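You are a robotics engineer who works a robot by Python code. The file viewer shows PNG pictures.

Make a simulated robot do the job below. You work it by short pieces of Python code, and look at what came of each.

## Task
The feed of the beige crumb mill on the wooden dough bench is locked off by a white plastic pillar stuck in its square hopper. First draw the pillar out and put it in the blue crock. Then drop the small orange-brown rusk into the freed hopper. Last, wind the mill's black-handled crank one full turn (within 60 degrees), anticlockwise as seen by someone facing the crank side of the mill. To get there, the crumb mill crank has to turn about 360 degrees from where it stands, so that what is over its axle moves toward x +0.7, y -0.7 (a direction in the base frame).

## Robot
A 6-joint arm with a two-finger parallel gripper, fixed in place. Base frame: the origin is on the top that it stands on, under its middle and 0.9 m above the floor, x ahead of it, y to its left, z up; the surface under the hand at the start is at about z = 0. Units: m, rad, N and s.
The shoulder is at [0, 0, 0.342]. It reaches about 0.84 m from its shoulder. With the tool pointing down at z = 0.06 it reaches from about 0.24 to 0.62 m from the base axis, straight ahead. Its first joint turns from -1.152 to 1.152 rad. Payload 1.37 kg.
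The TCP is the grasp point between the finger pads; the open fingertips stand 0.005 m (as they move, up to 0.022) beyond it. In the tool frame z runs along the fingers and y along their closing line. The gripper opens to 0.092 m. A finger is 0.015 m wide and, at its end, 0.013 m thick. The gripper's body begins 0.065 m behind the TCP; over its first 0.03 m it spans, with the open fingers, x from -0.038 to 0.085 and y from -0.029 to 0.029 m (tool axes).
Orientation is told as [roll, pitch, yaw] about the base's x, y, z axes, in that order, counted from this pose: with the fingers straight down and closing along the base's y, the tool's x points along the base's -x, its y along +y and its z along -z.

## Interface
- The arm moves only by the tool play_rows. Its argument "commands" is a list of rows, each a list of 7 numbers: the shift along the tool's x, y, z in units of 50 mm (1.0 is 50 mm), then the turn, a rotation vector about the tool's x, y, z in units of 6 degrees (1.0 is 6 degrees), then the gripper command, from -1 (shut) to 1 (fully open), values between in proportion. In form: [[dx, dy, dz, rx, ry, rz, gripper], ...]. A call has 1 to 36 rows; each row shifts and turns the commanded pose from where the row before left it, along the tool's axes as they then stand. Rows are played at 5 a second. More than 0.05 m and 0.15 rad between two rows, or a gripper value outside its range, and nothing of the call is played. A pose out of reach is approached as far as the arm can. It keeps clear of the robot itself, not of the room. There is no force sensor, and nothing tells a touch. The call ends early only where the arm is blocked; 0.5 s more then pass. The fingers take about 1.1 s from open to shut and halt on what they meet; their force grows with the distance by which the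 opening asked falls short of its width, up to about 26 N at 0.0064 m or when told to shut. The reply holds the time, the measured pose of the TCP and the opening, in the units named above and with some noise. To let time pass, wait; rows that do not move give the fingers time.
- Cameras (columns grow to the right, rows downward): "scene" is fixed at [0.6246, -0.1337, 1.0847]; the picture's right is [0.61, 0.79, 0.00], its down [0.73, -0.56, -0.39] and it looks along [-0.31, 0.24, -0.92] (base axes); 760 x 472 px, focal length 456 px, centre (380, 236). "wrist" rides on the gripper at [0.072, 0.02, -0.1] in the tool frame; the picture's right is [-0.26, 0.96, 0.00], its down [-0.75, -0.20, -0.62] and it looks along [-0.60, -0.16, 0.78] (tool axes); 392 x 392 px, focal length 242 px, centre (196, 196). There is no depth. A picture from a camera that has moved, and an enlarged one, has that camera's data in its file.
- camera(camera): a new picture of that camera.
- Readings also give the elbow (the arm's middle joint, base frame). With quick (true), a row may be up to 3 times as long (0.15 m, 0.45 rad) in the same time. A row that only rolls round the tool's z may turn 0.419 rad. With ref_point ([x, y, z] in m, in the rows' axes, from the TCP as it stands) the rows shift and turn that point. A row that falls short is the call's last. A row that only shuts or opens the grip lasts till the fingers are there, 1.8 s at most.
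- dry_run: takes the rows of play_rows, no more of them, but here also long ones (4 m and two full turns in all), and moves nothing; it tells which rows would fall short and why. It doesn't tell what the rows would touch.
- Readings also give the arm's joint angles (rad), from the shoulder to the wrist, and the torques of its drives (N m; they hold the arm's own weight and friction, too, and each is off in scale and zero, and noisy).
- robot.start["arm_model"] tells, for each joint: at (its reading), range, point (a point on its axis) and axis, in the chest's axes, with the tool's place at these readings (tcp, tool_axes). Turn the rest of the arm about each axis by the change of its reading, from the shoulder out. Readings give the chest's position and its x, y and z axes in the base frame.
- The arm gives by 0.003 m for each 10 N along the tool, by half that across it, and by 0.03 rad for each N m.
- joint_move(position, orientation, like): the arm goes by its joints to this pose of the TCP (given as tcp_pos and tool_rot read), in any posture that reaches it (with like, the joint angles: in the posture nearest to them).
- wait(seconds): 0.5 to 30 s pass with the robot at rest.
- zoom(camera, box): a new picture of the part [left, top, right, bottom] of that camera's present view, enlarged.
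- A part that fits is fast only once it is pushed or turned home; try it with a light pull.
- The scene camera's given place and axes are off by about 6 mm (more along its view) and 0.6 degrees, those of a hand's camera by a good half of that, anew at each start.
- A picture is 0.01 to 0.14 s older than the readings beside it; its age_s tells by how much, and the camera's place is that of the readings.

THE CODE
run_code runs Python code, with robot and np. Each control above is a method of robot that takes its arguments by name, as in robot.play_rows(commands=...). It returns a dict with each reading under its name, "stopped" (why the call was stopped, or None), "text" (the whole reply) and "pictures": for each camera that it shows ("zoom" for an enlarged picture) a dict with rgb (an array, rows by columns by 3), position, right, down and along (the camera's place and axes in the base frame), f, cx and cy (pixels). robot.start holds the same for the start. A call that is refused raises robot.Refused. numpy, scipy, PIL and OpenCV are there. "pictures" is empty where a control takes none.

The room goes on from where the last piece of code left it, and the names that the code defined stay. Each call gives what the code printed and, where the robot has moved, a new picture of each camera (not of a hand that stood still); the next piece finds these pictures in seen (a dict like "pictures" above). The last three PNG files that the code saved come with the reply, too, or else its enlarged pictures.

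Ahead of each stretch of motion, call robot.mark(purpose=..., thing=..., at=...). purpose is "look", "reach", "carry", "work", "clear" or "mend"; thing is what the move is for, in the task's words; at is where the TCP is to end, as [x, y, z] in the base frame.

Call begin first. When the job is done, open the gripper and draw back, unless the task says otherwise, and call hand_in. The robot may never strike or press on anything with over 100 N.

Request:
begin()

```text
The code runs in /workdir/runs/start0.
time_s: 0.0
tcp_pos: [0.3644, 0.2351, 0.4801]
tool_rot: [0.002, -0.005, 0.002]
grip_width: 0.0919
joint angles: [-0.574, 0.346, 0.0, 1.319, 0.0, 1.473, 0.574]
joint torques: [-0.31, -9.41, 0.24, -3.15, -0.1, 0.02, 0.0]
elbow: [0.1264, 0.0802, 0.67]
chest position: [-0.0002, -0.0003, 0.3411]
chest axes: [[1.0, -0.0002, 0.0], [0.0002, 1.0, 0.0], [0.0, 0.0, 1.0]]
at 0 s; pictures: scene, wrist
```

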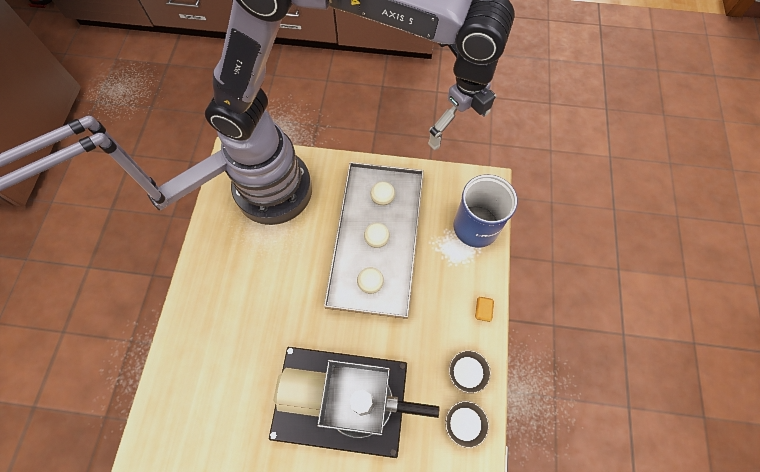

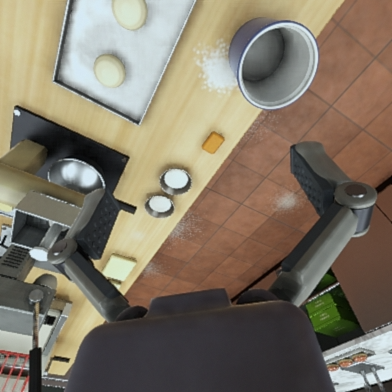

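```python
import json
print(robot.start.keys())
print(robot.start['arm_model'])
for k,v in robot.start['pictures'].items():
    print(k,{a:b for a,b in v.items() if a!='rgb'})
print(robot.start['text'])
from PIL import Image
z1=robot.zoom(camera='scene',box=[260,330,460,472])
z2=robot.zoom(camera='scene',box=[420,160,550,340])
z3=robot.zoom(camera='wrist',box=[0,100,180,320])
for z in (z1,z2,z3): print({a:b for a,b in z['pictures']['zoom'].items() if a!='rgb'}, z['pictures']['zoom']['rgb'].shape)
```

```text
dict_keys(['stopped', 'text', 'time_s', 'tcp_pos', 'tool_rot', 'grip_width', 'joint angles', 'joint torques', 'elbow', 'chest position', 'chest axes', 'pictures', 'arm_model'])
{'at': [-0.57491, 0.3454, 0.0, 1.32034, -0.0007, 1.47288, 0.57369], 'range': [[-1.11701, 1.11701], [-1.46608, 2.05949], [0.0, 0.0], [0.03491, 2.56563], [-2.86234, 2.86234], [-2.00713, 2.00713], [-3.00197, 3.00197]], 'point': [[0.0, 0.0, -0.122], [0.0, 0.0, 0.0], [0.0306, 0.0198, 0.1012], [0.1259, 0.0816, 0.3269], [0.2036, 0.1319, 0.3487], [0.3636, 0.2356, 0.3306], [0.3638, 0.2357, 0.2626]], 'axis': [[0.0, 0.0, -1.0], [-0.5438, 0.8392, 0.0], [0.0, 0.0, 0.0], [-0.5438, 0.8392, 0.0], [0.8355, 0.5413, -0.0947], [-0.5438, 0.8392, -0.0008], [0.0029, 0.001, -1.0]], 'slides': [False, False, False, False, False, False, False], 'tcp': [0.3642, 0.2358, 0.1366], 'tool_axes': [[-1.0, -0.0014, -0.0029], [-0.0014, 1.0, 0.001], [0.0029, 0.001, -1.0]]}
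scene {'position': array([ 0.6246, -0.1337,  1.0847]), 'right': array([0.6082, 0.7938, 0.    ]), 'down': array([ 0.7321, -0.5609, -0.3865]), 'along': array([-0.3068,  0.2351, -0.9223]), 'f': 456.1, 'cx': 380.0, 'cy': 236.0, 'age_s': 0.122}
wrist {'position': array([0.292 , 0.2538, 0.5774]), 'right': array([0.2617, 0.9651, 0.0014]), 'down': array([ 0.7514, -0.2048,  0.6272]), 'along': array([ 0.6057, -0.1632, -0.7788]), 'f': 242.1, 'cx': 196.0, 'cy': 196.0, 'age_s': 0.05}
time_s: 0.0
tcp_pos: [0.3644, 0.2351, 0.4801]
tool_rot: [0.002, -0.005, 0.002]
grip_width: 0.0919
joint angles: [-0.574, 0.346, 0.0, 1.319, 0.0, 1.473, 0.574]
joint torques: [-0.31, -9.41, 0.24, -3.15, -0.1, 0.02, 0.0]
elbow: [0.1264, 0.0802, 0.67]
chest position: [-0.0002, -0.0003, 0.3411]
chest axes: [[1.0, -0.0002, 0.0], [0.0002, 1.0, 0.0], [0.0, 0.0, 1.0]]
{'position': array([ 0.6246, -0.1337,  1.0847]), 'right': array([0.6082, 0.7938, 0.    ]), 'down': array([ 0.7321, -0.5609, -0.3865]), 'along': array([-0.3068,  0.2351, -0.9223]), 'f': 1516.2, 'cx': 446.5, 'cy': -312.5, 'age_s': 0.122} (472, 760, 3)
{'position': array([ 0.6246, -0.1337,  1.0847]), 'right': array([0.6082, 0.7938, 0.    ]), 'down': array([ 0.7321, -0.5609, -0.3865]), 'along': array([-0.3068,  0.2351, -0.9223]), 'f': 1196.1, 'cx': 104.7, 'cy': 199.3, 'age_s': 0.122} (472, 760, 3)
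{'position': array([0.292 , 0.2538, 0.5774]), 'right': array([0.2617, 0.9651, 0.0014]), 'down': array([ 0.7514, -0.2048,  0.6272]), 'along': array([ 0.6057, -0.1632, -0.7788]), 'f': 431.4, 'cx': 349.2, 'cy': 171.1, 'age_s': 0.05} (392, 392, 3)
at 0 s; pictures: 002_zoom.png, 003_zoom.png, 004_zoom.png
```

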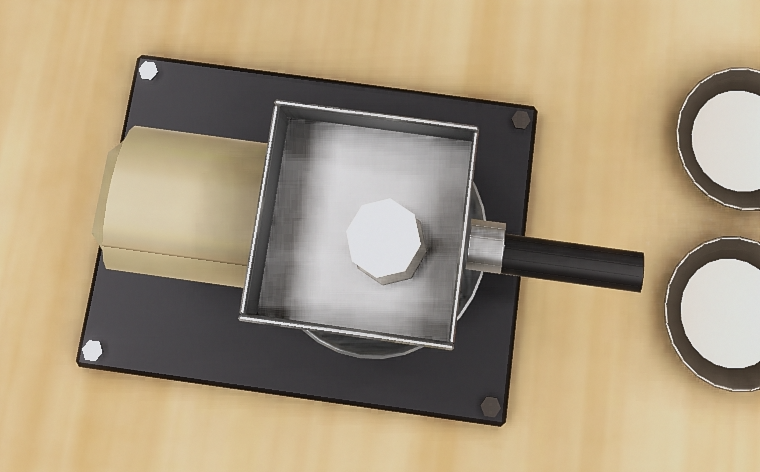

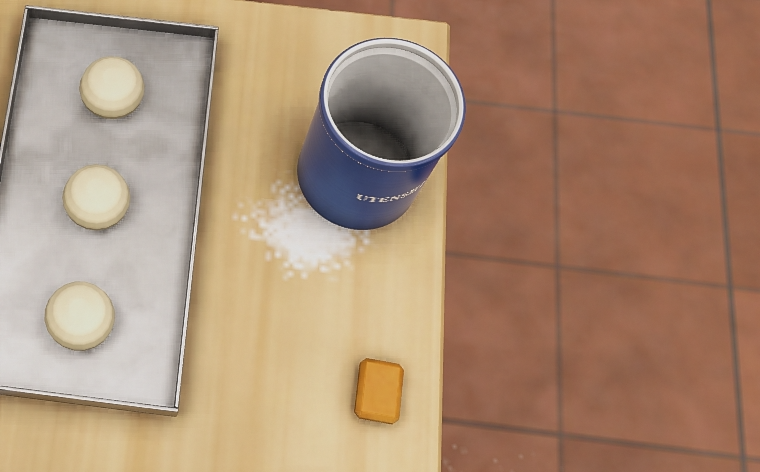

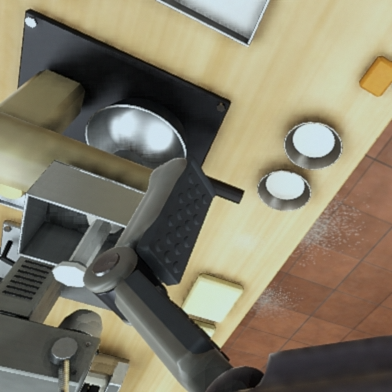

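```python
def ray(p,u,v):
    d=np.array(p['along'])+np.array(p['right'])*(u-p['cx'])/p['f']+np.array(p['down'])*(v-p['cy'])/p['f']
    return np.array(p['position']),d/np.linalg.norm(d)
def onz(p,u,v,z=0):
    o,d=ray(p,u,v); return o+d*(z-o[2])/d[2]
def proj(p,X):
    d=np.array(X)-np.array(p['position']); w=d@np.array(p['along'])
    return np.array([p['cx']+p['f']*(d@np.array(p['right']))/w,p['cy']+p['f']*(d@np.array(p['down']))/w])
def tri(*obs):
    A=np.zeros((3,3));b=np.zeros(3);R=[]
    for p,u,v in obs:
        o,d=ray(p,u,v);M=np.eye(3)-np.outer(d,d);A+=M;b+=M@o;R.append((o,M))
    X=np.linalg.solve(A,b)
    return X,[round(float(np.linalg.norm(M@(X-o))),4) for o,M in R]
np.set_printoptions(precision=4,suppress=True)
S0=robot.start['pictures']['scene'];W0=robot.start['pictures']['wrist']
Z1=z1['pictures']['zoom'];Z2=z2['pictures']['zoom'];Z3=z3['pictures']['zoom']
Z4=robot.zoom(camera='wrist',box=[0,170,100,270])['pictures']['zoom']
Z5=robot.zoom(camera='wrist',box=[70,150,170,250])['pictures']['zoom']
Z6=robot.zoom(camera='wrist',box=[190,10,330,160])['pictures']['zoom']
```

```text
at 0 s; pictures: 005_zoom.png, 006_zoom.png, 007_zoom.png
```

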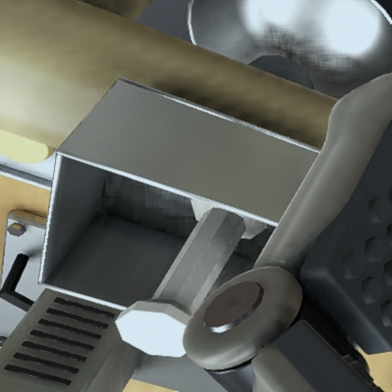

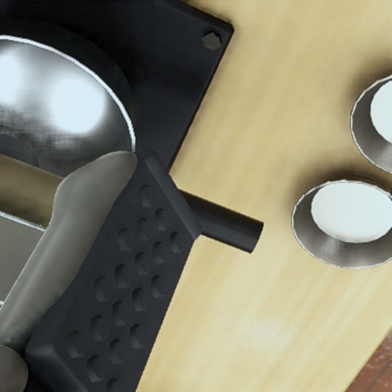

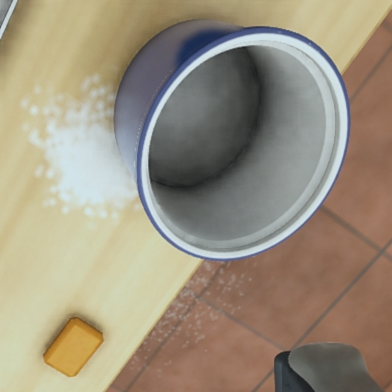

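```python
print('pillar top',tri((Z1,384,239),(Z4,156,329)))
print('hopper c1',tri((Z1,276,101),(Z4,57,152)))
print('hopper c2',tri((Z1,240,319),(Z4,42,285)))
print('handle end',tri((Z1,643,272),(Z5,257,237)))
print('bolt',tri((Z1,520,119),(Z5,211,40)))
print('bolt2',tri((Z1,148,70),(Z3,30,21)))
print('rusk',tri((Z2,380,390),(Z6,74,348)))
print('crock top',tri((Z2,392,101),(Z6,243,143)))
print('cup1',tri((S0,468,373),(Z3,313,140)))
print('cup2',tri((S0,466,424),(Z3,286,185)))
print('tray corner',tri((Z2,178,410),(Z3,248,44)))
print('bun',tri((Z2,79,315),(W0,109,70)))
```

```text
pillar top (array([ 0.5765, -0.134 ,  0.2857]), [0.0015, 0.0015])
hopper c1 (array([ 0.485 , -0.1379,  0.2531]), [0.0028, 0.0028])
hopper c2 (array([ 0.562 , -0.2139,  0.2516]), [0.0031, 0.0031])
handle end (array([ 0.6755, -0.0201,  0.0905]), [0.0009, 0.0009])
bolt (array([ 0.5553, -0.015 ,  0.023 ]), [0.0022, 0.0022])
bolt2 (array([ 0.3742, -0.1981,  0.0197]), [0.0024, 0.0024])
rusk (array([0.5712, 0.2227, 0.0204]), [0.0014, 0.0014])
crock top (array([0.3971, 0.3541, 0.1659]), [0.0009, 0.0009])
cup1 (array([0.6567, 0.0948, 0.0087]), [0.001, 0.001])
cup2 (array([0.7344, 0.0199, 0.0089]), [0.0011, 0.0011])
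tray corner (array([0.4755, 0.0648, 0.0267]), [0.0014, 0.0014])
bun (array([0.3507, 0.0492, 0.0209]), [0.0025, 0.0025])
at 0 s; pictures: none, as the robot has not moved
```

```python
from scipy.spatial.transform import Rotation as Rot, Slerp
R0=np.diag([-1.,1,-1])
def Rrpy(rpy): return Rot.from_euler('xyz',rpy).as_matrix()@R0
def rpyR(R): return Rot.from_matrix(R@R0.T).as_euler('xyz')
def Ryt(yaw,tilt=0):  # degrees; tilt>0: the fingers point outward (toward yaw direction)
    return Rrpy([0,-np.radians(tilt),np.radians(yaw)])
cur={'p':np.array(robot.start['tcp_pos'],float),'R':Rrpy(robot.start['tool_rot']),'g':1.0}
def rows_from(poses,start=None):
    s=start or cur; p,R=s['p'].copy(),s['R'].copy(); rows=[]
    for P,Q,g in poses:
        d=R.T@(P-p)/0.05; r=Rot.from_matrix(R.T@Q).as_rotvec()/np.radians(6)
        rows.append([*map(float,d),*map(float,r),float(g)]); p,R=P,Q
    return rows
def ease(n):
    t=np.arange(1,n+1)/n
    # trapezoid-like smooth profile
    tt=np.linspace(0,1,401); v=np.clip(np.minimum(tt,1-tt)/0.25,0,1); v=np.sin(v*np.pi/2)+0.1
    s=np.concatenate([[0],np.cumsum((v[1:]+v[:-1])/2)]); s/=s[-1]
    return np.interp(t,tt,s)
def path(wps,v=0.04,w=0.12,blend=0.04,start=None,nmin=2):
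    """wps: list of (p,R,g). corners rounded by blend (m)."""
    s=start or cur
    P=[s['p']]+[np.array(x[0],float) for x in wps]; Rs=[s['R']]+[x[1] for x in wps]; G=[s['g']]+[x[2] for x in wps]
    cost=[max(np.linalg.norm(P[i+1]-P[i])/v,Rot.from_matrix(Rs[i].T@Rs[i+1]).magnitude()/w,1e-3) for i in range(len(wps))]
    T=np.concatenate([[0],np.cumsum(cost)]); sl=Slerp(T,Rot.from_matrix(np.array(Rs))); P=np.array(P)
    n=max(nmin,int(np.ceil(T[-1]*1.2))); out=[]
    for u in ease(n)*T[-1]:
        u=min(u,T[-1]); h=min(blend/v,u,T[-1]-u)
        us=np.clip(np.linspace(u-h,u+h,21),0,T[-1])
        p=np.array([np.interp(us,T,P[:,k]).mean() for k in range(3)])
        out.append((p,sl(us).mean().as_matrix(),float(np.interp(u,T,G))))
    return out
last={}
def show(r):
    print({k:r[k] for k in ('stopped','time_s','tcp_pos','tool_rot','grip_width','joint angles','joint torques')})
def play(poses):
    global last
    for i in range(0,len(poses),36):
        ch=poses[i:i+36]
        r=robot.play_rows(commands=rows_from(ch)); last=r
        cur['p'],cur['R'],cur['g']=ch[-1][0].copy(),ch[-1][1].copy(),ch[-1][2]
        show(r)
        print(' err',np.array(r['tcp_pos'])-cur['p'],Rot.from_matrix(Rrpy(r['tool_rot'])@cur['R'].T).as_rotvec())
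        if r['stopped']: print(r['text']); break
    return r
def dry(poses,start=None):
    if start is not None: poses=[(start['p'],start['R'],start['g'])]+list(poses)
    print(robot.dry_run(commands=rows_from(poses))['text'])
Rs0=Rrpy(robot.start['tool_rot']); ps0=np.array(robot.start['tcp_pos'])
camT={k:Rs0.T@np.array(W0[k]) for k in ('right','down','along')}; camT['position']=Rs0.T@(np.array(W0['position'])-ps0)
print(camT)
def wcam(p,R):
    c={k:R@camT[k] for k in ('right','down','along')}; c['position']=np.array(p)+R@camT['position']; c.update(f=242.1,cx=196,cy=196); return c
for p,y in (((0.47,0.05,0.43),-12),((0.50,-0.02,0.41),-15),((0.52,-0.05,0.39),-18),((0.55,-0.10,0.36),-22)):
    c=wcam(p,Ryt(y,5)); print(p,[proj(c,X).round() for X in ((0.5765,-0.134,0.2857),(0.62,-0.075,0.165),(0.6755,-0.02,0.09),(0.62,-0.075,0.09))])
for t in (0,8,15):
    print(t); dry([(np.array([0.5765,-0.134,z]),Ryt(-22.5,t),1) for z in (0.33,0.28,0.33,0.36,0.38,0.40,0.42,0.45)])
```

```text
{'right': array([-0.2636,  0.9646,  0.0018]), 'down': array([-0.7541, -0.2051, -0.6238]), 'along': array([-0.6015, -0.166 ,  0.7815]), 'position': array([ 0.0719,  0.019 , -0.0976])}
(0.47, 0.05, 0.43) [array([115., 217.]), array([170., 171.]), array([208., 158.]), array([172., 149.])]
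(0.5, -0.02, 0.41) [array([146., 198.]), array([201., 149.]), array([239., 136.]), array([200., 127.])]
(0.52, -0.05, 0.39) [array([158., 190.]), array([216., 136.]), array([256., 122.]), array([213., 114.])]
(0.55, -0.1, 0.36) [array([182., 168.]), array([245., 107.]), array([288.,  92.]), array([236.,  85.])]
0
would fall short: row 7, 8 (row 7: the arm is stretched; short by 0.017 m and 0.0 rad; no clear posture reaches the last pose from here; it does with the tool turned by [0.192, -0.489, 0.0] rad about the base axes)
8
every row is in reach
15
every row is in reach
at 0 s; pictures: scene, wrist
```

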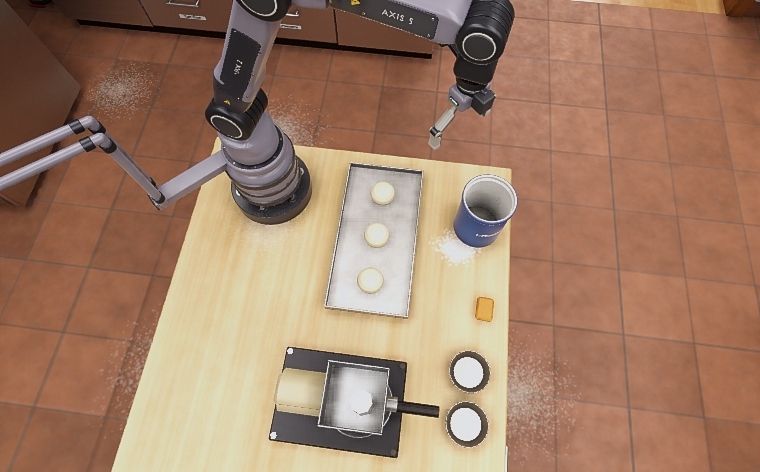

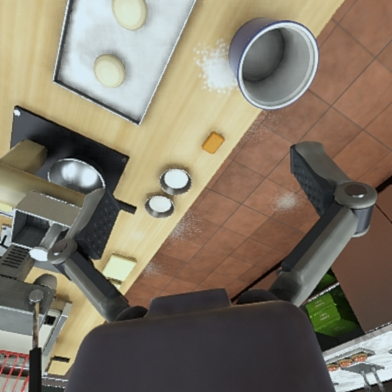

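```python
robot.mark(purpose='reach',thing='white plastic pillar',at=[0.5765,-0.134,0.28])
r=play(path([((0.53,-0.05,0.385),Ryt(-18,4),1.0)]))
WA=robot.camera(camera='wrist')['pictures']['wrist']
A1=robot.zoom(camera='wrist',box=[100,120,230,250])['pictures']['zoom']
A2=robot.zoom(camera='wrist',box=[160,70,290,200])['pictures']['zoom']
print({a:b for a,b in WA.items() if a!='rgb'})
```

```text
{'stopped': None, 'time_s': 2.6, 'tcp_pos': [0.5292, -0.0488, 0.3832], 'tool_rot': [0.001, -0.065, -0.311], 'grip_width': 0.0919, 'joint angles': [0.087, 0.641, 0.0, 1.159, -0.014, 1.279, 0.227], 'joint torques': [-0.46, -12.99, 0.24, -2.89, -0.12, -0.11, 0.04]}
 err [-0.0008  0.0012 -0.0018] [0.0024 0.0043 0.0032]
{'position': array([ 0.4615, -0.0071,  0.4776]), 'right': array([0.545 , 0.8382, 0.0164]), 'down': array([ 0.6152, -0.413 ,  0.6716]), 'along': array([ 0.5697, -0.356 , -0.7408]), 'f': 242.1, 'cx': 196.0, 'cy': 196.0, 'age_s': 0.051}
at 3 s; pictures: scene, wrist, 014_zoom.png, 015_zoom.png
```

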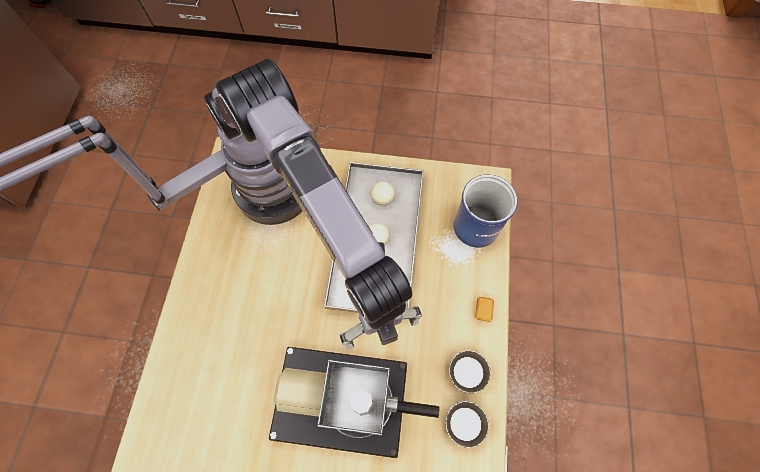

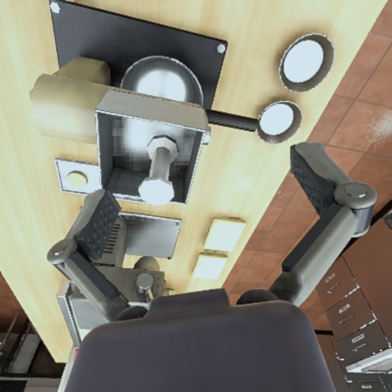

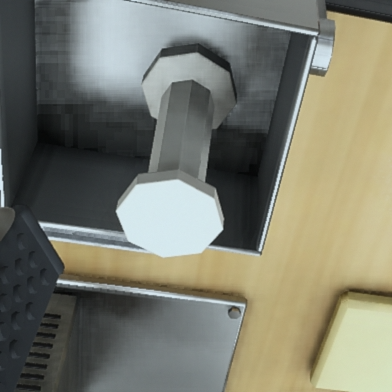

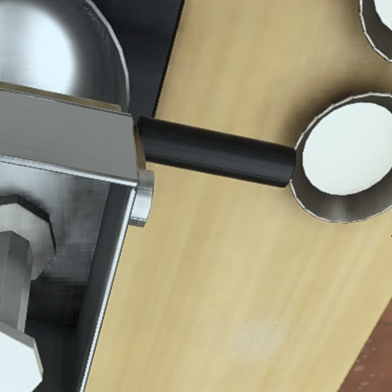

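```python
def big(p,name,k=2):
    Image.fromarray(p['rgb']).resize((p['rgb'].shape[1]*k,p['rgb'].shape[0]*k),Image.LANCZOS).save(name)
    q=dict(p); q['f']=p['f']*k; q['cx']=p['cx']*k; q['cy']=p['cy']*k; return q
A3=big(robot.zoom(camera='wrist',box=[88,82,218,212])['pictures']['zoom'],'a3.png')
A4=big(robot.zoom(camera='wrist',box=[190,85,270,165])['pictures']['zoom'],'a4.png')
S1=big(robot.zoom(camera='scene',box=[310,352,450,439])['pictures']['zoom'],'s1.png')
```

```text
at 3 s; pictures: a3.png, a4.png, s1.png
```

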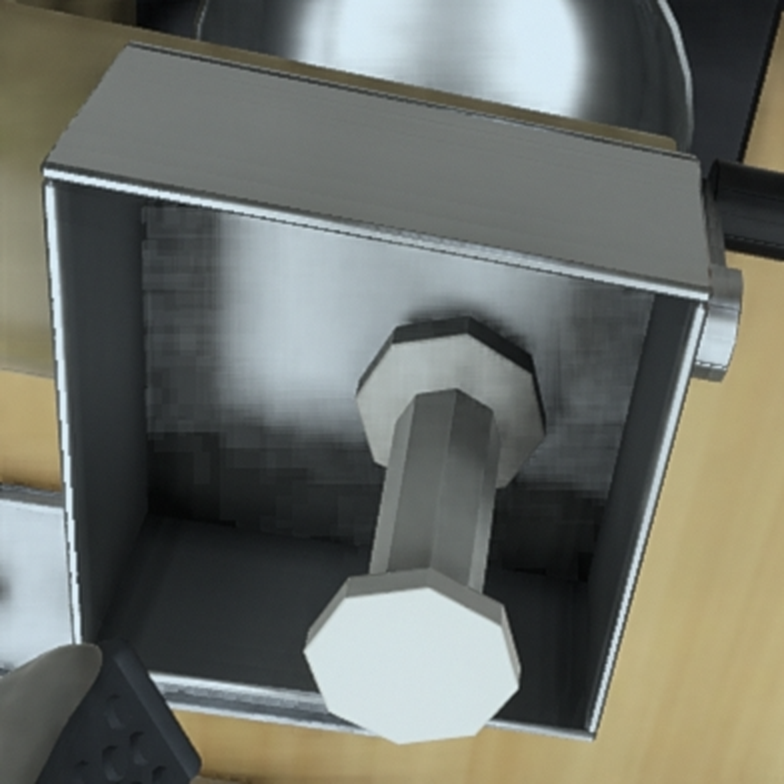

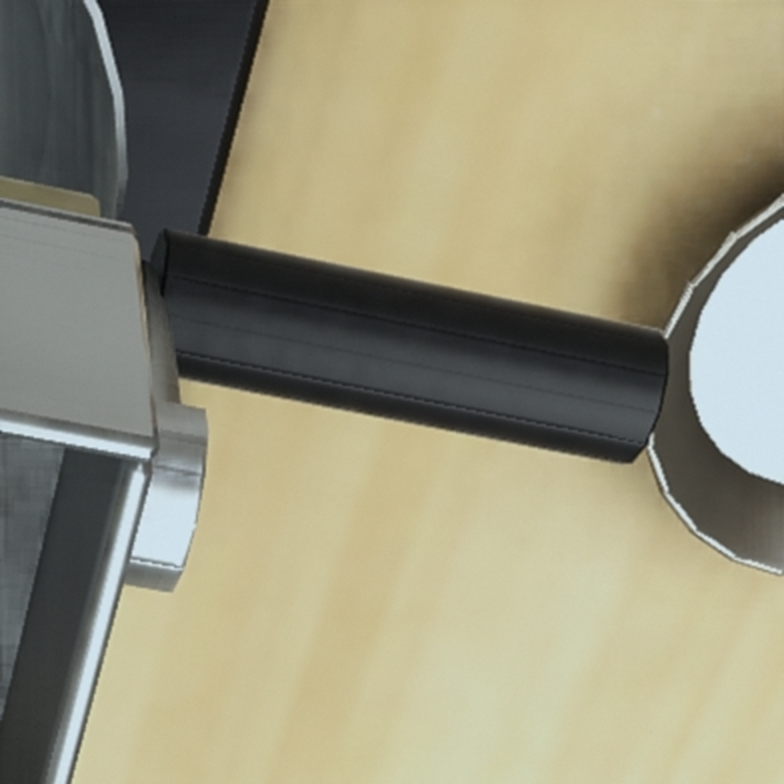

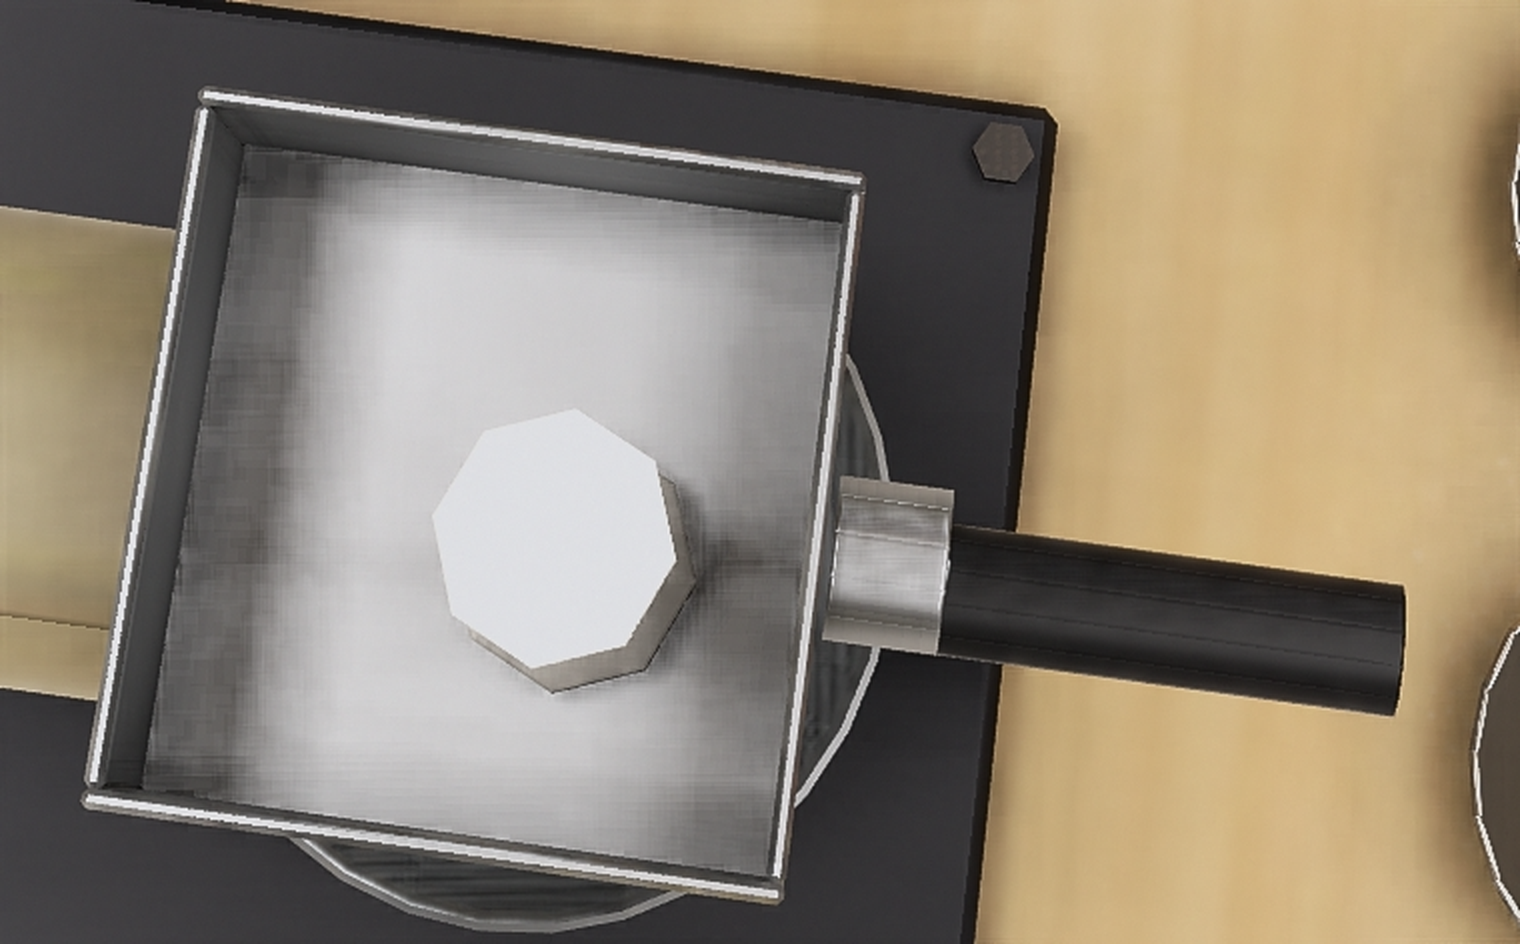

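```python
from scipy.optimize import least_squares
views={'S':(None,None),'W0':(ps0,Rs0),'WA':(np.array(r['tcp_pos']),Rrpy(r['tool_rot']))}
OBS={
'c1':[('S',S1,205,96),('WA',A3,47,174),('W0',Z4,57,152)],
'c2':[('S',S1,89,799),('W0',Z4,42,285)],
'c3':[('S',S1,860,182),('WA',A3,705,295)],
'c4':[('S',S1,777,894),('WA',A3,593,736)],
'f2':[('S',S1,144,787),('WA',A3,148,514),('W0',Z4,103,211)],
'ob1':[('WA',A3,131,44),('W0',Z4,121,79)],
'ptop':[('S',S1,554.6,538.3),('WA',A3,413.6,665),('W0',Z4,156,330)],
'v0':[('S',S1,576,409),('WA',A3,426,587)],
'v2':[('S',S1,678,560),('WA',A3,520,678)],
'v4':[('S',S1,532,668),('WA',A3,402,743)],
'v6':[('S',S1,433,517),('WA',A3,306,652)],
'l1':[('S',S1,675,484),('WA',A3,531,371)],
'l2':[('S',S1,695,581),('WA',A3,545,432)],
'l5':[('S',S1,470,635),('WA',A3,373,460)],
'b3':[('S',S1,1003,152),('W0',Z5,211,40),('WA',WA,221.5,48)],
'b1':[('S',Z1,148,70),('W0',Z3,30,21),('WA',WA,56,7)],
'hend':[('S',S1,1401,650),('WA',A4,650,395),('W0',Z5,257,237)],
'hub':[('S',S1,947,571),('WA',A4,192,500)],
'cup1':[('S',S0,468.5,373),('W0',Z3,313,140),('WA',WA,303,61)],
'cup2':[('S',S0,466,424),('W0',Z3,286,185),('WA',WA,275,119)],
'rusk':[('S',Z2,380,390),('W0',Z6,74,348)],
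'crock':[('S',Z2,392,101),('W0',Z6,243,143)],
'tray':[('S',Z2,178,410),('W0',Z3,248,44)],
}
def corr(vn,p,par):
    q=dict(p)
    if vn.startswith('S'):
        dR=Rot.from_rotvec(par[3:6]).as_matrix(); dp=par[0:3]
    else:
        P,R=views[vn]; i=12+6*wn.index(vn)
        dR=Rot.from_rotvec(R@par[9:12]+par[i+3:i+6]).as_matrix(); dp=R@par[6:9]+par[i:i+3]
    q['position']=np.array(p['position'])+dp
    for k in ('right','down','along'): q[k]=dR@np.array(p[k])
    return q
def BA(extra=None,verbose=True):
    global wn,PAR,PT
    wn=[v for v in views if v!='S']; names=list(OBS); n0=12+6*len(wn)
    sig=np.array([.005,.005,.008]+[.008]*3+[.003]*3+[.005]*3+([.001]*3+[.003]*3)*len(wn))
    x0=np.concatenate([np.zeros(n0)]+[tri(*[(p,u,v) for _,p,u,v in OBS[n]])[0] for n in names])
    def res(x):
        out=list(x[:n0]/sig); pts={n:x[n0+3*i:n0+3*i+3] for i,n in enumerate(names)}
        for n in names:
            for vn,p,u,v in OBS[n]:
                base=456.1 if vn=='S' else 242.1
                e=(proj(corr(vn,p,x),pts[n])-[u,v])*base/p['f']
                out+=list(e/(0.35 if p['f']>1.5*base else 0.8))
        if extra: out+=list(extra(pts,x))
        return np.array(out)
    s=least_squares(res,x0,loss='soft_l1',x_scale=0.01); PAR=s.x[:n0]
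    PT={n:s.x[n0+3*i:n0+3*i+3] for i,n in enumerate(names)}
    C=np.linalg.inv(s.jac.T@s.jac); sd=np.sqrt(np.diag(C))
    if verbose:
        print('cost',s.cost,'par',PAR)
        for i,n in enumerate(names): print(n,PT[n],sd[n0+3*i:n0+3*i+3],[np.round((proj(corr(vn,p,PAR),PT[n])-[u,v])*(456.1 if vn=='S' else 242.1)/p['f'],1).tolist() for vn,p,u,v in OBS[n]])
def ex(P,x):
    z=[P[k][2] for k in ('c1','c2','c3','c4')]
    return [(a-np.mean(z))/0.0005 for a in z]+[(P['b1'][2]-P['b3'][2])/0.0005,(P['cup1'][2]-P['cup2'][2])/0.001]
BA(ex)
hc=np.mean([PT[k] for k in ('c1','c2','c3','c4')],0); a=PT['c3']-PT['c1']+PT['c4']-PT['c2']; print('hopper',hc,np.degrees(np.arctan2(a[1],a[0])),np.linalg.norm(a)/2,np.linalg.norm(PT['c4']-PT['c3']))
d=PT['v2']-PT['v6']; print(np.linalg.norm(d),np.degrees(np.arctan2(d[1],d[0]))); d=PT['v0']-PT['v4']; print(np.linalg.norm(d),np.degrees(np.arctan2(d[1],d[0])))
```

```text
cost 12.33702134419993 par [ 0.0061  0.0017 -0.0057  0.0002 -0.0006  0.0007 -0.     -0.0017 -0.0008
 -0.0014 -0.0021 -0.0022  0.0003  0.0003 -0.0002  0.0005 -0.0007  0.0011
 -0.0004 -0.0004  0.0003  0.     -0.     -0.0003]
c1 [ 0.4907 -0.1379  0.2515] [0.0034 0.0034 0.0041] [[0.1, 0.0], [-0.2, 0.0], [0.2, -0.0]]
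c2 [ 0.5667 -0.2124  0.2515] [0.0037 0.0038 0.0041] [[0.3, 0.1], [-0.3, -0.2]]
c3 [ 0.566  -0.0617  0.2515] [0.0036 0.0034 0.0041] [[-0.0, 0.0], [0.0, -0.0]]
c4 [ 0.6414 -0.1365  0.2513] [0.004  0.0036 0.0041] [[-0.0, -0.1], [-0.0, 0.1]]
f2 [ 0.5662 -0.2097  0.1993] [0.0038 0.0038 0.0044] [[-0.1, 0.0], [0.5, -0.1], [-1.0, -0.0]]
ob1 [ 0.4895 -0.1359  0.1985] [0.0035 0.0036 0.0045] [[0.1, 0.0], [-0.1, -0.1]]
ptop [ 0.5816 -0.1331  0.2863] [0.0037 0.0035 0.0039] [[-0.1, -0.0], [-0.1, -0.0], [0.4, 0.2]]
v0 [ 0.5687 -0.1196  0.2874] [0.0036 0.0034 0.0039] [[-0.1, -0.0], [0.1, 0.0]]
v2 [ 0.5954 -0.1201  0.285 ] [0.0037 0.0034 0.0039] [[-0.0, -0.0], [0.0, 0.0]]
v4 [ 0.5946 -0.1463  0.2873] [0.0037 0.0035 0.0039] [[0.2, 0.0], [-0.1, -0.0]]
v6 [ 0.5683 -0.1457  0.2875] [0.0036 0.0035 0.0039] [[0.1, 0.0], [-0.0, -0.0]]
l1 [ 0.582  -0.1122  0.2053] [0.0038 0.0036 0.0044] [[-0.0, -0.0], [0.0, 0.0]]
l2 [ 0.5961 -0.1187  0.2048] [0.0038 0.0036 0.0044] [[-0.0, -0.0], [0.0, 0.0]]
l5 [ 0.5801 -0.1534  0.2069] [0.0038 0.0037 0.0044] [[-0.2, -0.0], [0.1, 0.0]]
b3 [ 0.5614 -0.0149  0.0194] [0.0041 0.0038 0.0054] [[0.0, 0.2], [0.1, -0.1], [-0.2, -0.3]]
b1 [ 0.3799 -0.197   0.0193] [0.0037 0.0041 0.0054] [[0.0, -0.1], [0.1, 0.2], [-1.0, 0.0]]
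hend [ 0.6812 -0.0196  0.0893] [0.0044 0.0038 0.005 ] [[-0.1, -0.0], [-0.1, -0.0], [0.2, 0.1]]
hub [ 0.6198 -0.0819  0.1584] [0.004  0.0037 0.0047] [[0.1, -0.0], [-0.1, 0.0]]
cup1 [0.662  0.0958 0.0064] [0.0046 0.0041 0.0057] [[-0.5, -0.4], [0.1, -0.1], [0.0, 0.6]]
cup2 [0.7401 0.02   0.0063] [0.0051 0.0042 0.0057] [[-0.1, 0.2], [-0.2, -0.2], [2.4, 0.3]]
rusk [0.5771 0.2236 0.015 ] [0.0044 0.0042 0.0058] [[0.2, -0.0], [-0.2, -0.1]]
crock [0.4017 0.3576 0.1551] [0.0037 0.0043 0.0056] [[0.0, -0.0], [-0.0, -0.0]]
tray [0.4808 0.0648 0.0228] [0.0039 0.0038 0.0055] [[-0.3, -0.0], [0.2, 0.1]]
hopper [ 0.5662 -0.1371  0.2514] 45.41759761200996 0.10681847892795926 0.10620828650235928
0.037361777300051024 43.3820413999771
0.03714370134177283 134.08159817244305
at 3 s; pictures: none, as the robot has not moved
```

```python
def gw(w): return w/0.092*2-1
Rp=Ryt(-23.5,4); pg=np.array([0.5816,-0.1331,0.281])
robot.mark(purpose='reach',thing='white plastic pillar',at=pg.tolist())
r=play(path([(pg+[-0.002,0.001,0.055],Rp,gw(0.064)),(pg,Rp,gw(0.064))],v=0.025,blend=0.02))
WB=robot.camera(camera='wrist')['pictures']['wrist']; views['WB']=(np.array(r['tcp_pos']),Rrpy(r['tool_rot']))
B1=big(robot.zoom(camera='wrist',box=[80,90,330,340])['pictures']['zoom'],'b1.png')
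```

```text
{'stopped': None, 'time_s': 4.6, 'tcp_pos': [0.5798, -0.1338, 0.279], 'tool_rot': [0.0, -0.065, -0.412], 'grip_width': 0.0643, 'joint angles': [0.222, 0.932, 0.0, 0.953, -0.014, 1.192, 0.195], 'joint torques': [0.02, -14.62, 0.21, -3.22, -0.1, -0.08, 0.0]}
 err [-0.0018 -0.0007 -0.002 ] [ 0.0019  0.0044 -0.0018]
at 5 s; pictures: scene, wrist, b1.png
```

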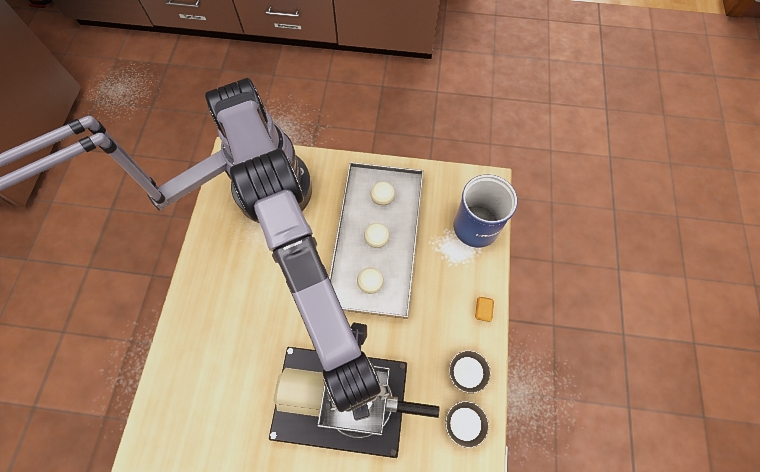

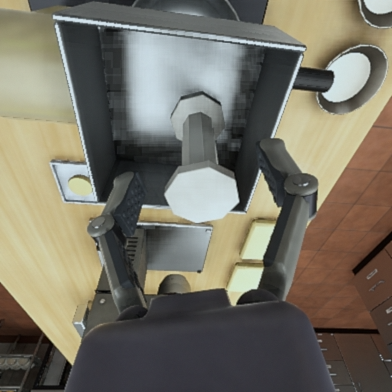

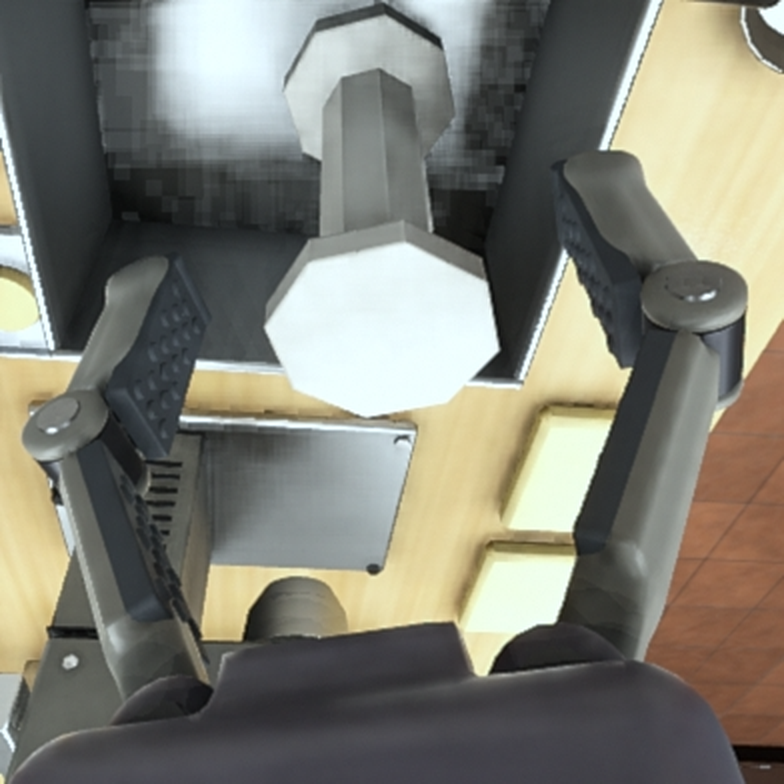

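```python
OBS['ptop'].append(('WB',B1,384,333))
for k,uv in (('v0',(403,241)),('v2',(499,349)),('v4',(367,416)),('v6',(265,327)),('c4',(520,381))): OBS[k].append(('WB',B1,*uv))
OBS['c1'].append(('WB',WB,55,17)); OBS['c3'].append(('WB',WB,305,50)); OBS['f2'].append(('WB',B1,113,224))
OBS['l2'].append(('WB',B1,454,112))
BA(ex)
P,R=views['WB']
print('cap in tool',R.T@(PT['ptop']-P))
c=corr('WB',B1,PAR)
def ony(c,u,v,y):
    o,d=ray(c,u,v); o=R.T@(o-P); d=R.T@d; return o+d*(y-o[1])/d[1]
for uv in ((176,254),(211,322),(165,461),(108,388)): print('L',ony(c,*uv,-0.032))
for uv in ((553,165),(558,235),(628,368),(636,290)): print('R',ony(c,*uv,0.032))
```

```text
cost 22.938101234950054 par [ 0.0047  0.0025 -0.006  -0.0004 -0.0022 -0.0003 -0.0004 -0.0018 -0.0008
 -0.0023 -0.0023 -0.0026  0.0003  0.0003 -0.0002 -0.0001 -0.0011  0.0007
 -0.0006 -0.0001  0.0001 -0.0004 -0.0006 -0.0015  0.0001 -0.0003  0.0001
  0.0016  0.0005  0.0018]
c1 [ 0.4909 -0.1372  0.252 ] [0.003  0.0031 0.0035] [[0.2, -0.0], [-0.1, -0.2], [0.3, -0.1], [-0.3, 0.7]]
c2 [ 0.5668 -0.2119  0.2519] [0.0033 0.0033 0.0035] [[0.3, 0.1], [-0.3, -0.2]]
c3 [ 0.5663 -0.0614  0.2519] [0.0032 0.0032 0.0035] [[0.0, 0.1], [0.1, 0.1], [-0.4, -0.4]]
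c4 [ 0.6411 -0.1359  0.2514] [0.0035 0.0033 0.0035] [[0.0, -0.3], [0.0, -0.3], [-0.0, 0.5]]
f2 [ 0.5663 -0.2094  0.2007] [0.0033 0.0034 0.0038] [[-0.2, 0.1], [0.2, 0.4], [-1.3, 0.2], [0.1, -1.0]]
ob1 [ 0.4898 -0.1354  0.1991] [0.0031 0.0033 0.0039] [[0.1, 0.0], [-0.1, -0.1]]
ptop [ 0.5816 -0.1325  0.2867] [0.0032 0.0032 0.0034] [[0.0, -0.1], [0.0, -0.1], [0.4, 0.2], [-0.1, 0.1]]
v0 [ 0.5687 -0.1192  0.2876] [0.0032 0.0032 0.0034] [[-0.1, -0.0], [0.1, -0.1], [0.0, 0.1]]
v2 [ 0.5954 -0.1198  0.2875] [0.0033 0.0032 0.0034] [[-0.1, 0.0], [-0.1, 1.3], [0.0, -0.2]]
v4 [ 0.5944 -0.146   0.2877] [0.0032 0.0032 0.0034] [[0.1, 0.0], [-0.3, -0.0], [0.1, -0.0]]
v6 [ 0.5682 -0.1454  0.2877] [0.0032 0.0032 0.0034] [[0.0, 0.0], [-0.1, -0.2], [0.1, 0.1]]
l1 [ 0.5821 -0.1118  0.2059] [0.0033 0.0033 0.0038] [[-0.0, -0.0], [0.0, 0.0]]
l2 [ 0.5963 -0.1185  0.2054] [0.0034 0.0033 0.0037] [[-0.1, 0.1], [-0.0, 0.1], [0.1, -0.1]]
l5 [ 0.5802 -0.153   0.2074] [0.0033 0.0033 0.0037] [[-0.2, -0.0], [0.1, 0.0]]
b3 [ 0.562  -0.0147  0.0199] [0.0037 0.0036 0.0044] [[0.0, 0.1], [0.1, -0.1], [-0.2, -0.3]]
b1 [ 0.3805 -0.1965  0.0198] [0.0033 0.0036 0.0044] [[0.0, -0.1], [0.1, 0.2], [-1.1, 0.0]]
hend [ 0.6815 -0.0195  0.0898] [0.0039 0.0036 0.0041] [[-0.1, -0.0], [-0.1, -0.0], [0.2, 0.1]]
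hub [ 0.62   -0.0816  0.159 ] [0.0035 0.0034 0.004 ] [[0.1, -0.0], [-0.1, 0.0]]
cup1 [0.6626 0.0959 0.0067] [0.0042 0.0039 0.0047] [[-0.4, -0.4], [0.1, -0.1], [0.0, 0.6]]
cup2 [0.7406 0.0201 0.0067] [0.0045 0.004  0.0047] [[-0.1, 0.2], [-0.2, -0.2], [2.4, 0.3]]
rusk [0.5778 0.2237 0.015 ] [0.0041 0.0039 0.005 ] [[0.2, -0.0], [-0.2, -0.1]]
crock [0.4025 0.3578 0.1546] [0.0037 0.004  0.0052] [[0.0, -0.0], [-0.0, -0.0]]
tray [0.4814 0.065  0.023 ] [0.0036 0.0036 0.0046] [[-0.3, -0.0], [0.2, 0.1]]
cap in tool [-0.0016  0.0019 -0.0076]
L [ 0.0104 -0.032   0.0109]
L [-0.0055 -0.032   0.0113]
L [-0.0026 -0.032  -0.0255]
L [ 0.0145 -0.032  -0.0275]
R [0.0159 0.032  0.0008]
R [0.0011 0.032  0.0048]
R [ 0.0108  0.032  -0.0383]
R [ 0.0257  0.032  -0.0436]
at 5 s; pictures: none, as the robot has not moved
```

```python
r=play([(cur['p'],cur['R'],-1.0)])
if 0.025<r['grip_width']<0.04:
    robot.mark(purpose='work',thing='white plastic pillar',at=(pg+[0,0,0.085]).tolist())
    r=play(path([(pg+[0,0,0.085],Rp,-1.0)],v=0.018))
    WC=robot.camera(camera='wrist')['pictures']['wrist']
```

```text
{'stopped': None, 'time_s': 5.5, 'tcp_pos': [0.5798, -0.1339, 0.279], 'tool_rot': [0.0, -0.065, -0.412], 'grip_width': 0.0358, 'joint angles': [0.222, 0.932, 0.0, 0.955, -0.014, 1.19, 0.195], 'joint torques': [-0.27, -14.74, 0.27, -3.16, -0.09, -0.03, -0.01]}
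 err [-0.0018 -0.0008 -0.002 ] [ 0.0019  0.0044 -0.0018]
{'stopped': None, 'time_s': 7.0, 'tcp_pos': [0.5811, -0.1326, 0.3638], 'tool_rot': [0.0, -0.065, -0.412], 'grip_width': 0.0358, 'joint angles': [0.22, 0.904, 0.0, 0.714, -0.014, 1.461, 0.194], 'joint torques': [-0.39, -14.55, 0.08, -3.54, -0.13, 0.02, 0.01]}
 err [-0.0005  0.0005 -0.0022] [ 0.0019  0.0044 -0.0018]
at 7 s; pictures: scene, wrist
```

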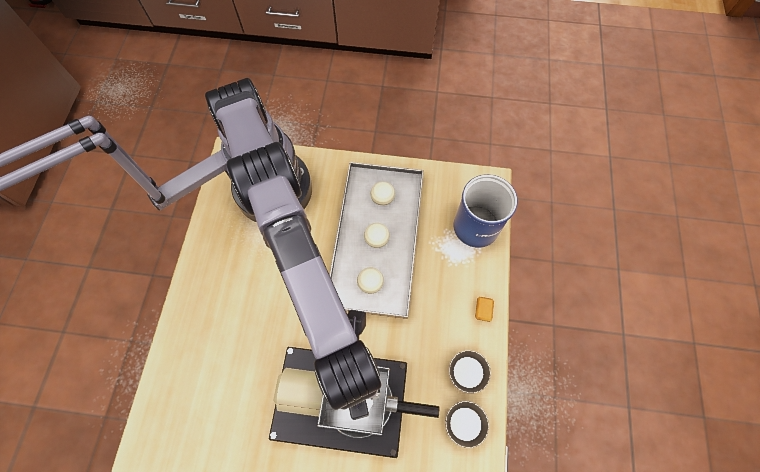

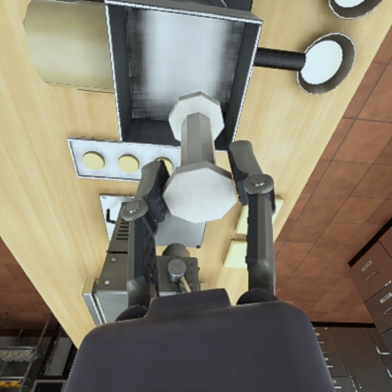

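```python
Rc=Ryt(-23.5,4)
robot.mark(purpose='carry',thing='white plastic pillar',at=[0.4025,0.3578,0.10])
r=play(path([((0.52,0.10,0.355),Rc,-1.0),((0.405,0.345,0.30),Rc,-1.0),((0.4025,0.3578,0.265),Rc,-1.0)],v=0.04,blend=0.05))
WD=robot.camera(camera='wrist')['pictures']['wrist']; views['WD']=(np.array(r['tcp_pos']),Rrpy(r['tool_rot']))
D1=big(WD,'d1.png',3)
S2=big(robot.zoom(camera='scene',box=[400,60,600,260])['pictures']['zoom'],'s2.png')
```

```text
{'stopped': None, 'time_s': 10.8, 'tcp_pos': [0.4022, 0.3578, 0.2635], 'tool_rot': [-0.002, -0.065, -0.412], 'grip_width': 0.0358, 'joint angles': [-0.75, 0.787, 0.0, 1.318, -0.072, 1.011, 1.199], 'joint torques': [-0.63, -14.41, 0.36, -2.74, -0.06, -0.12, 0.05]}
 err [-0.0003  0.     -0.0015] [ 0.0001  0.0052 -0.002 ]
at 11 s; pictures: scene, wrist, d1.png, s2.png
```

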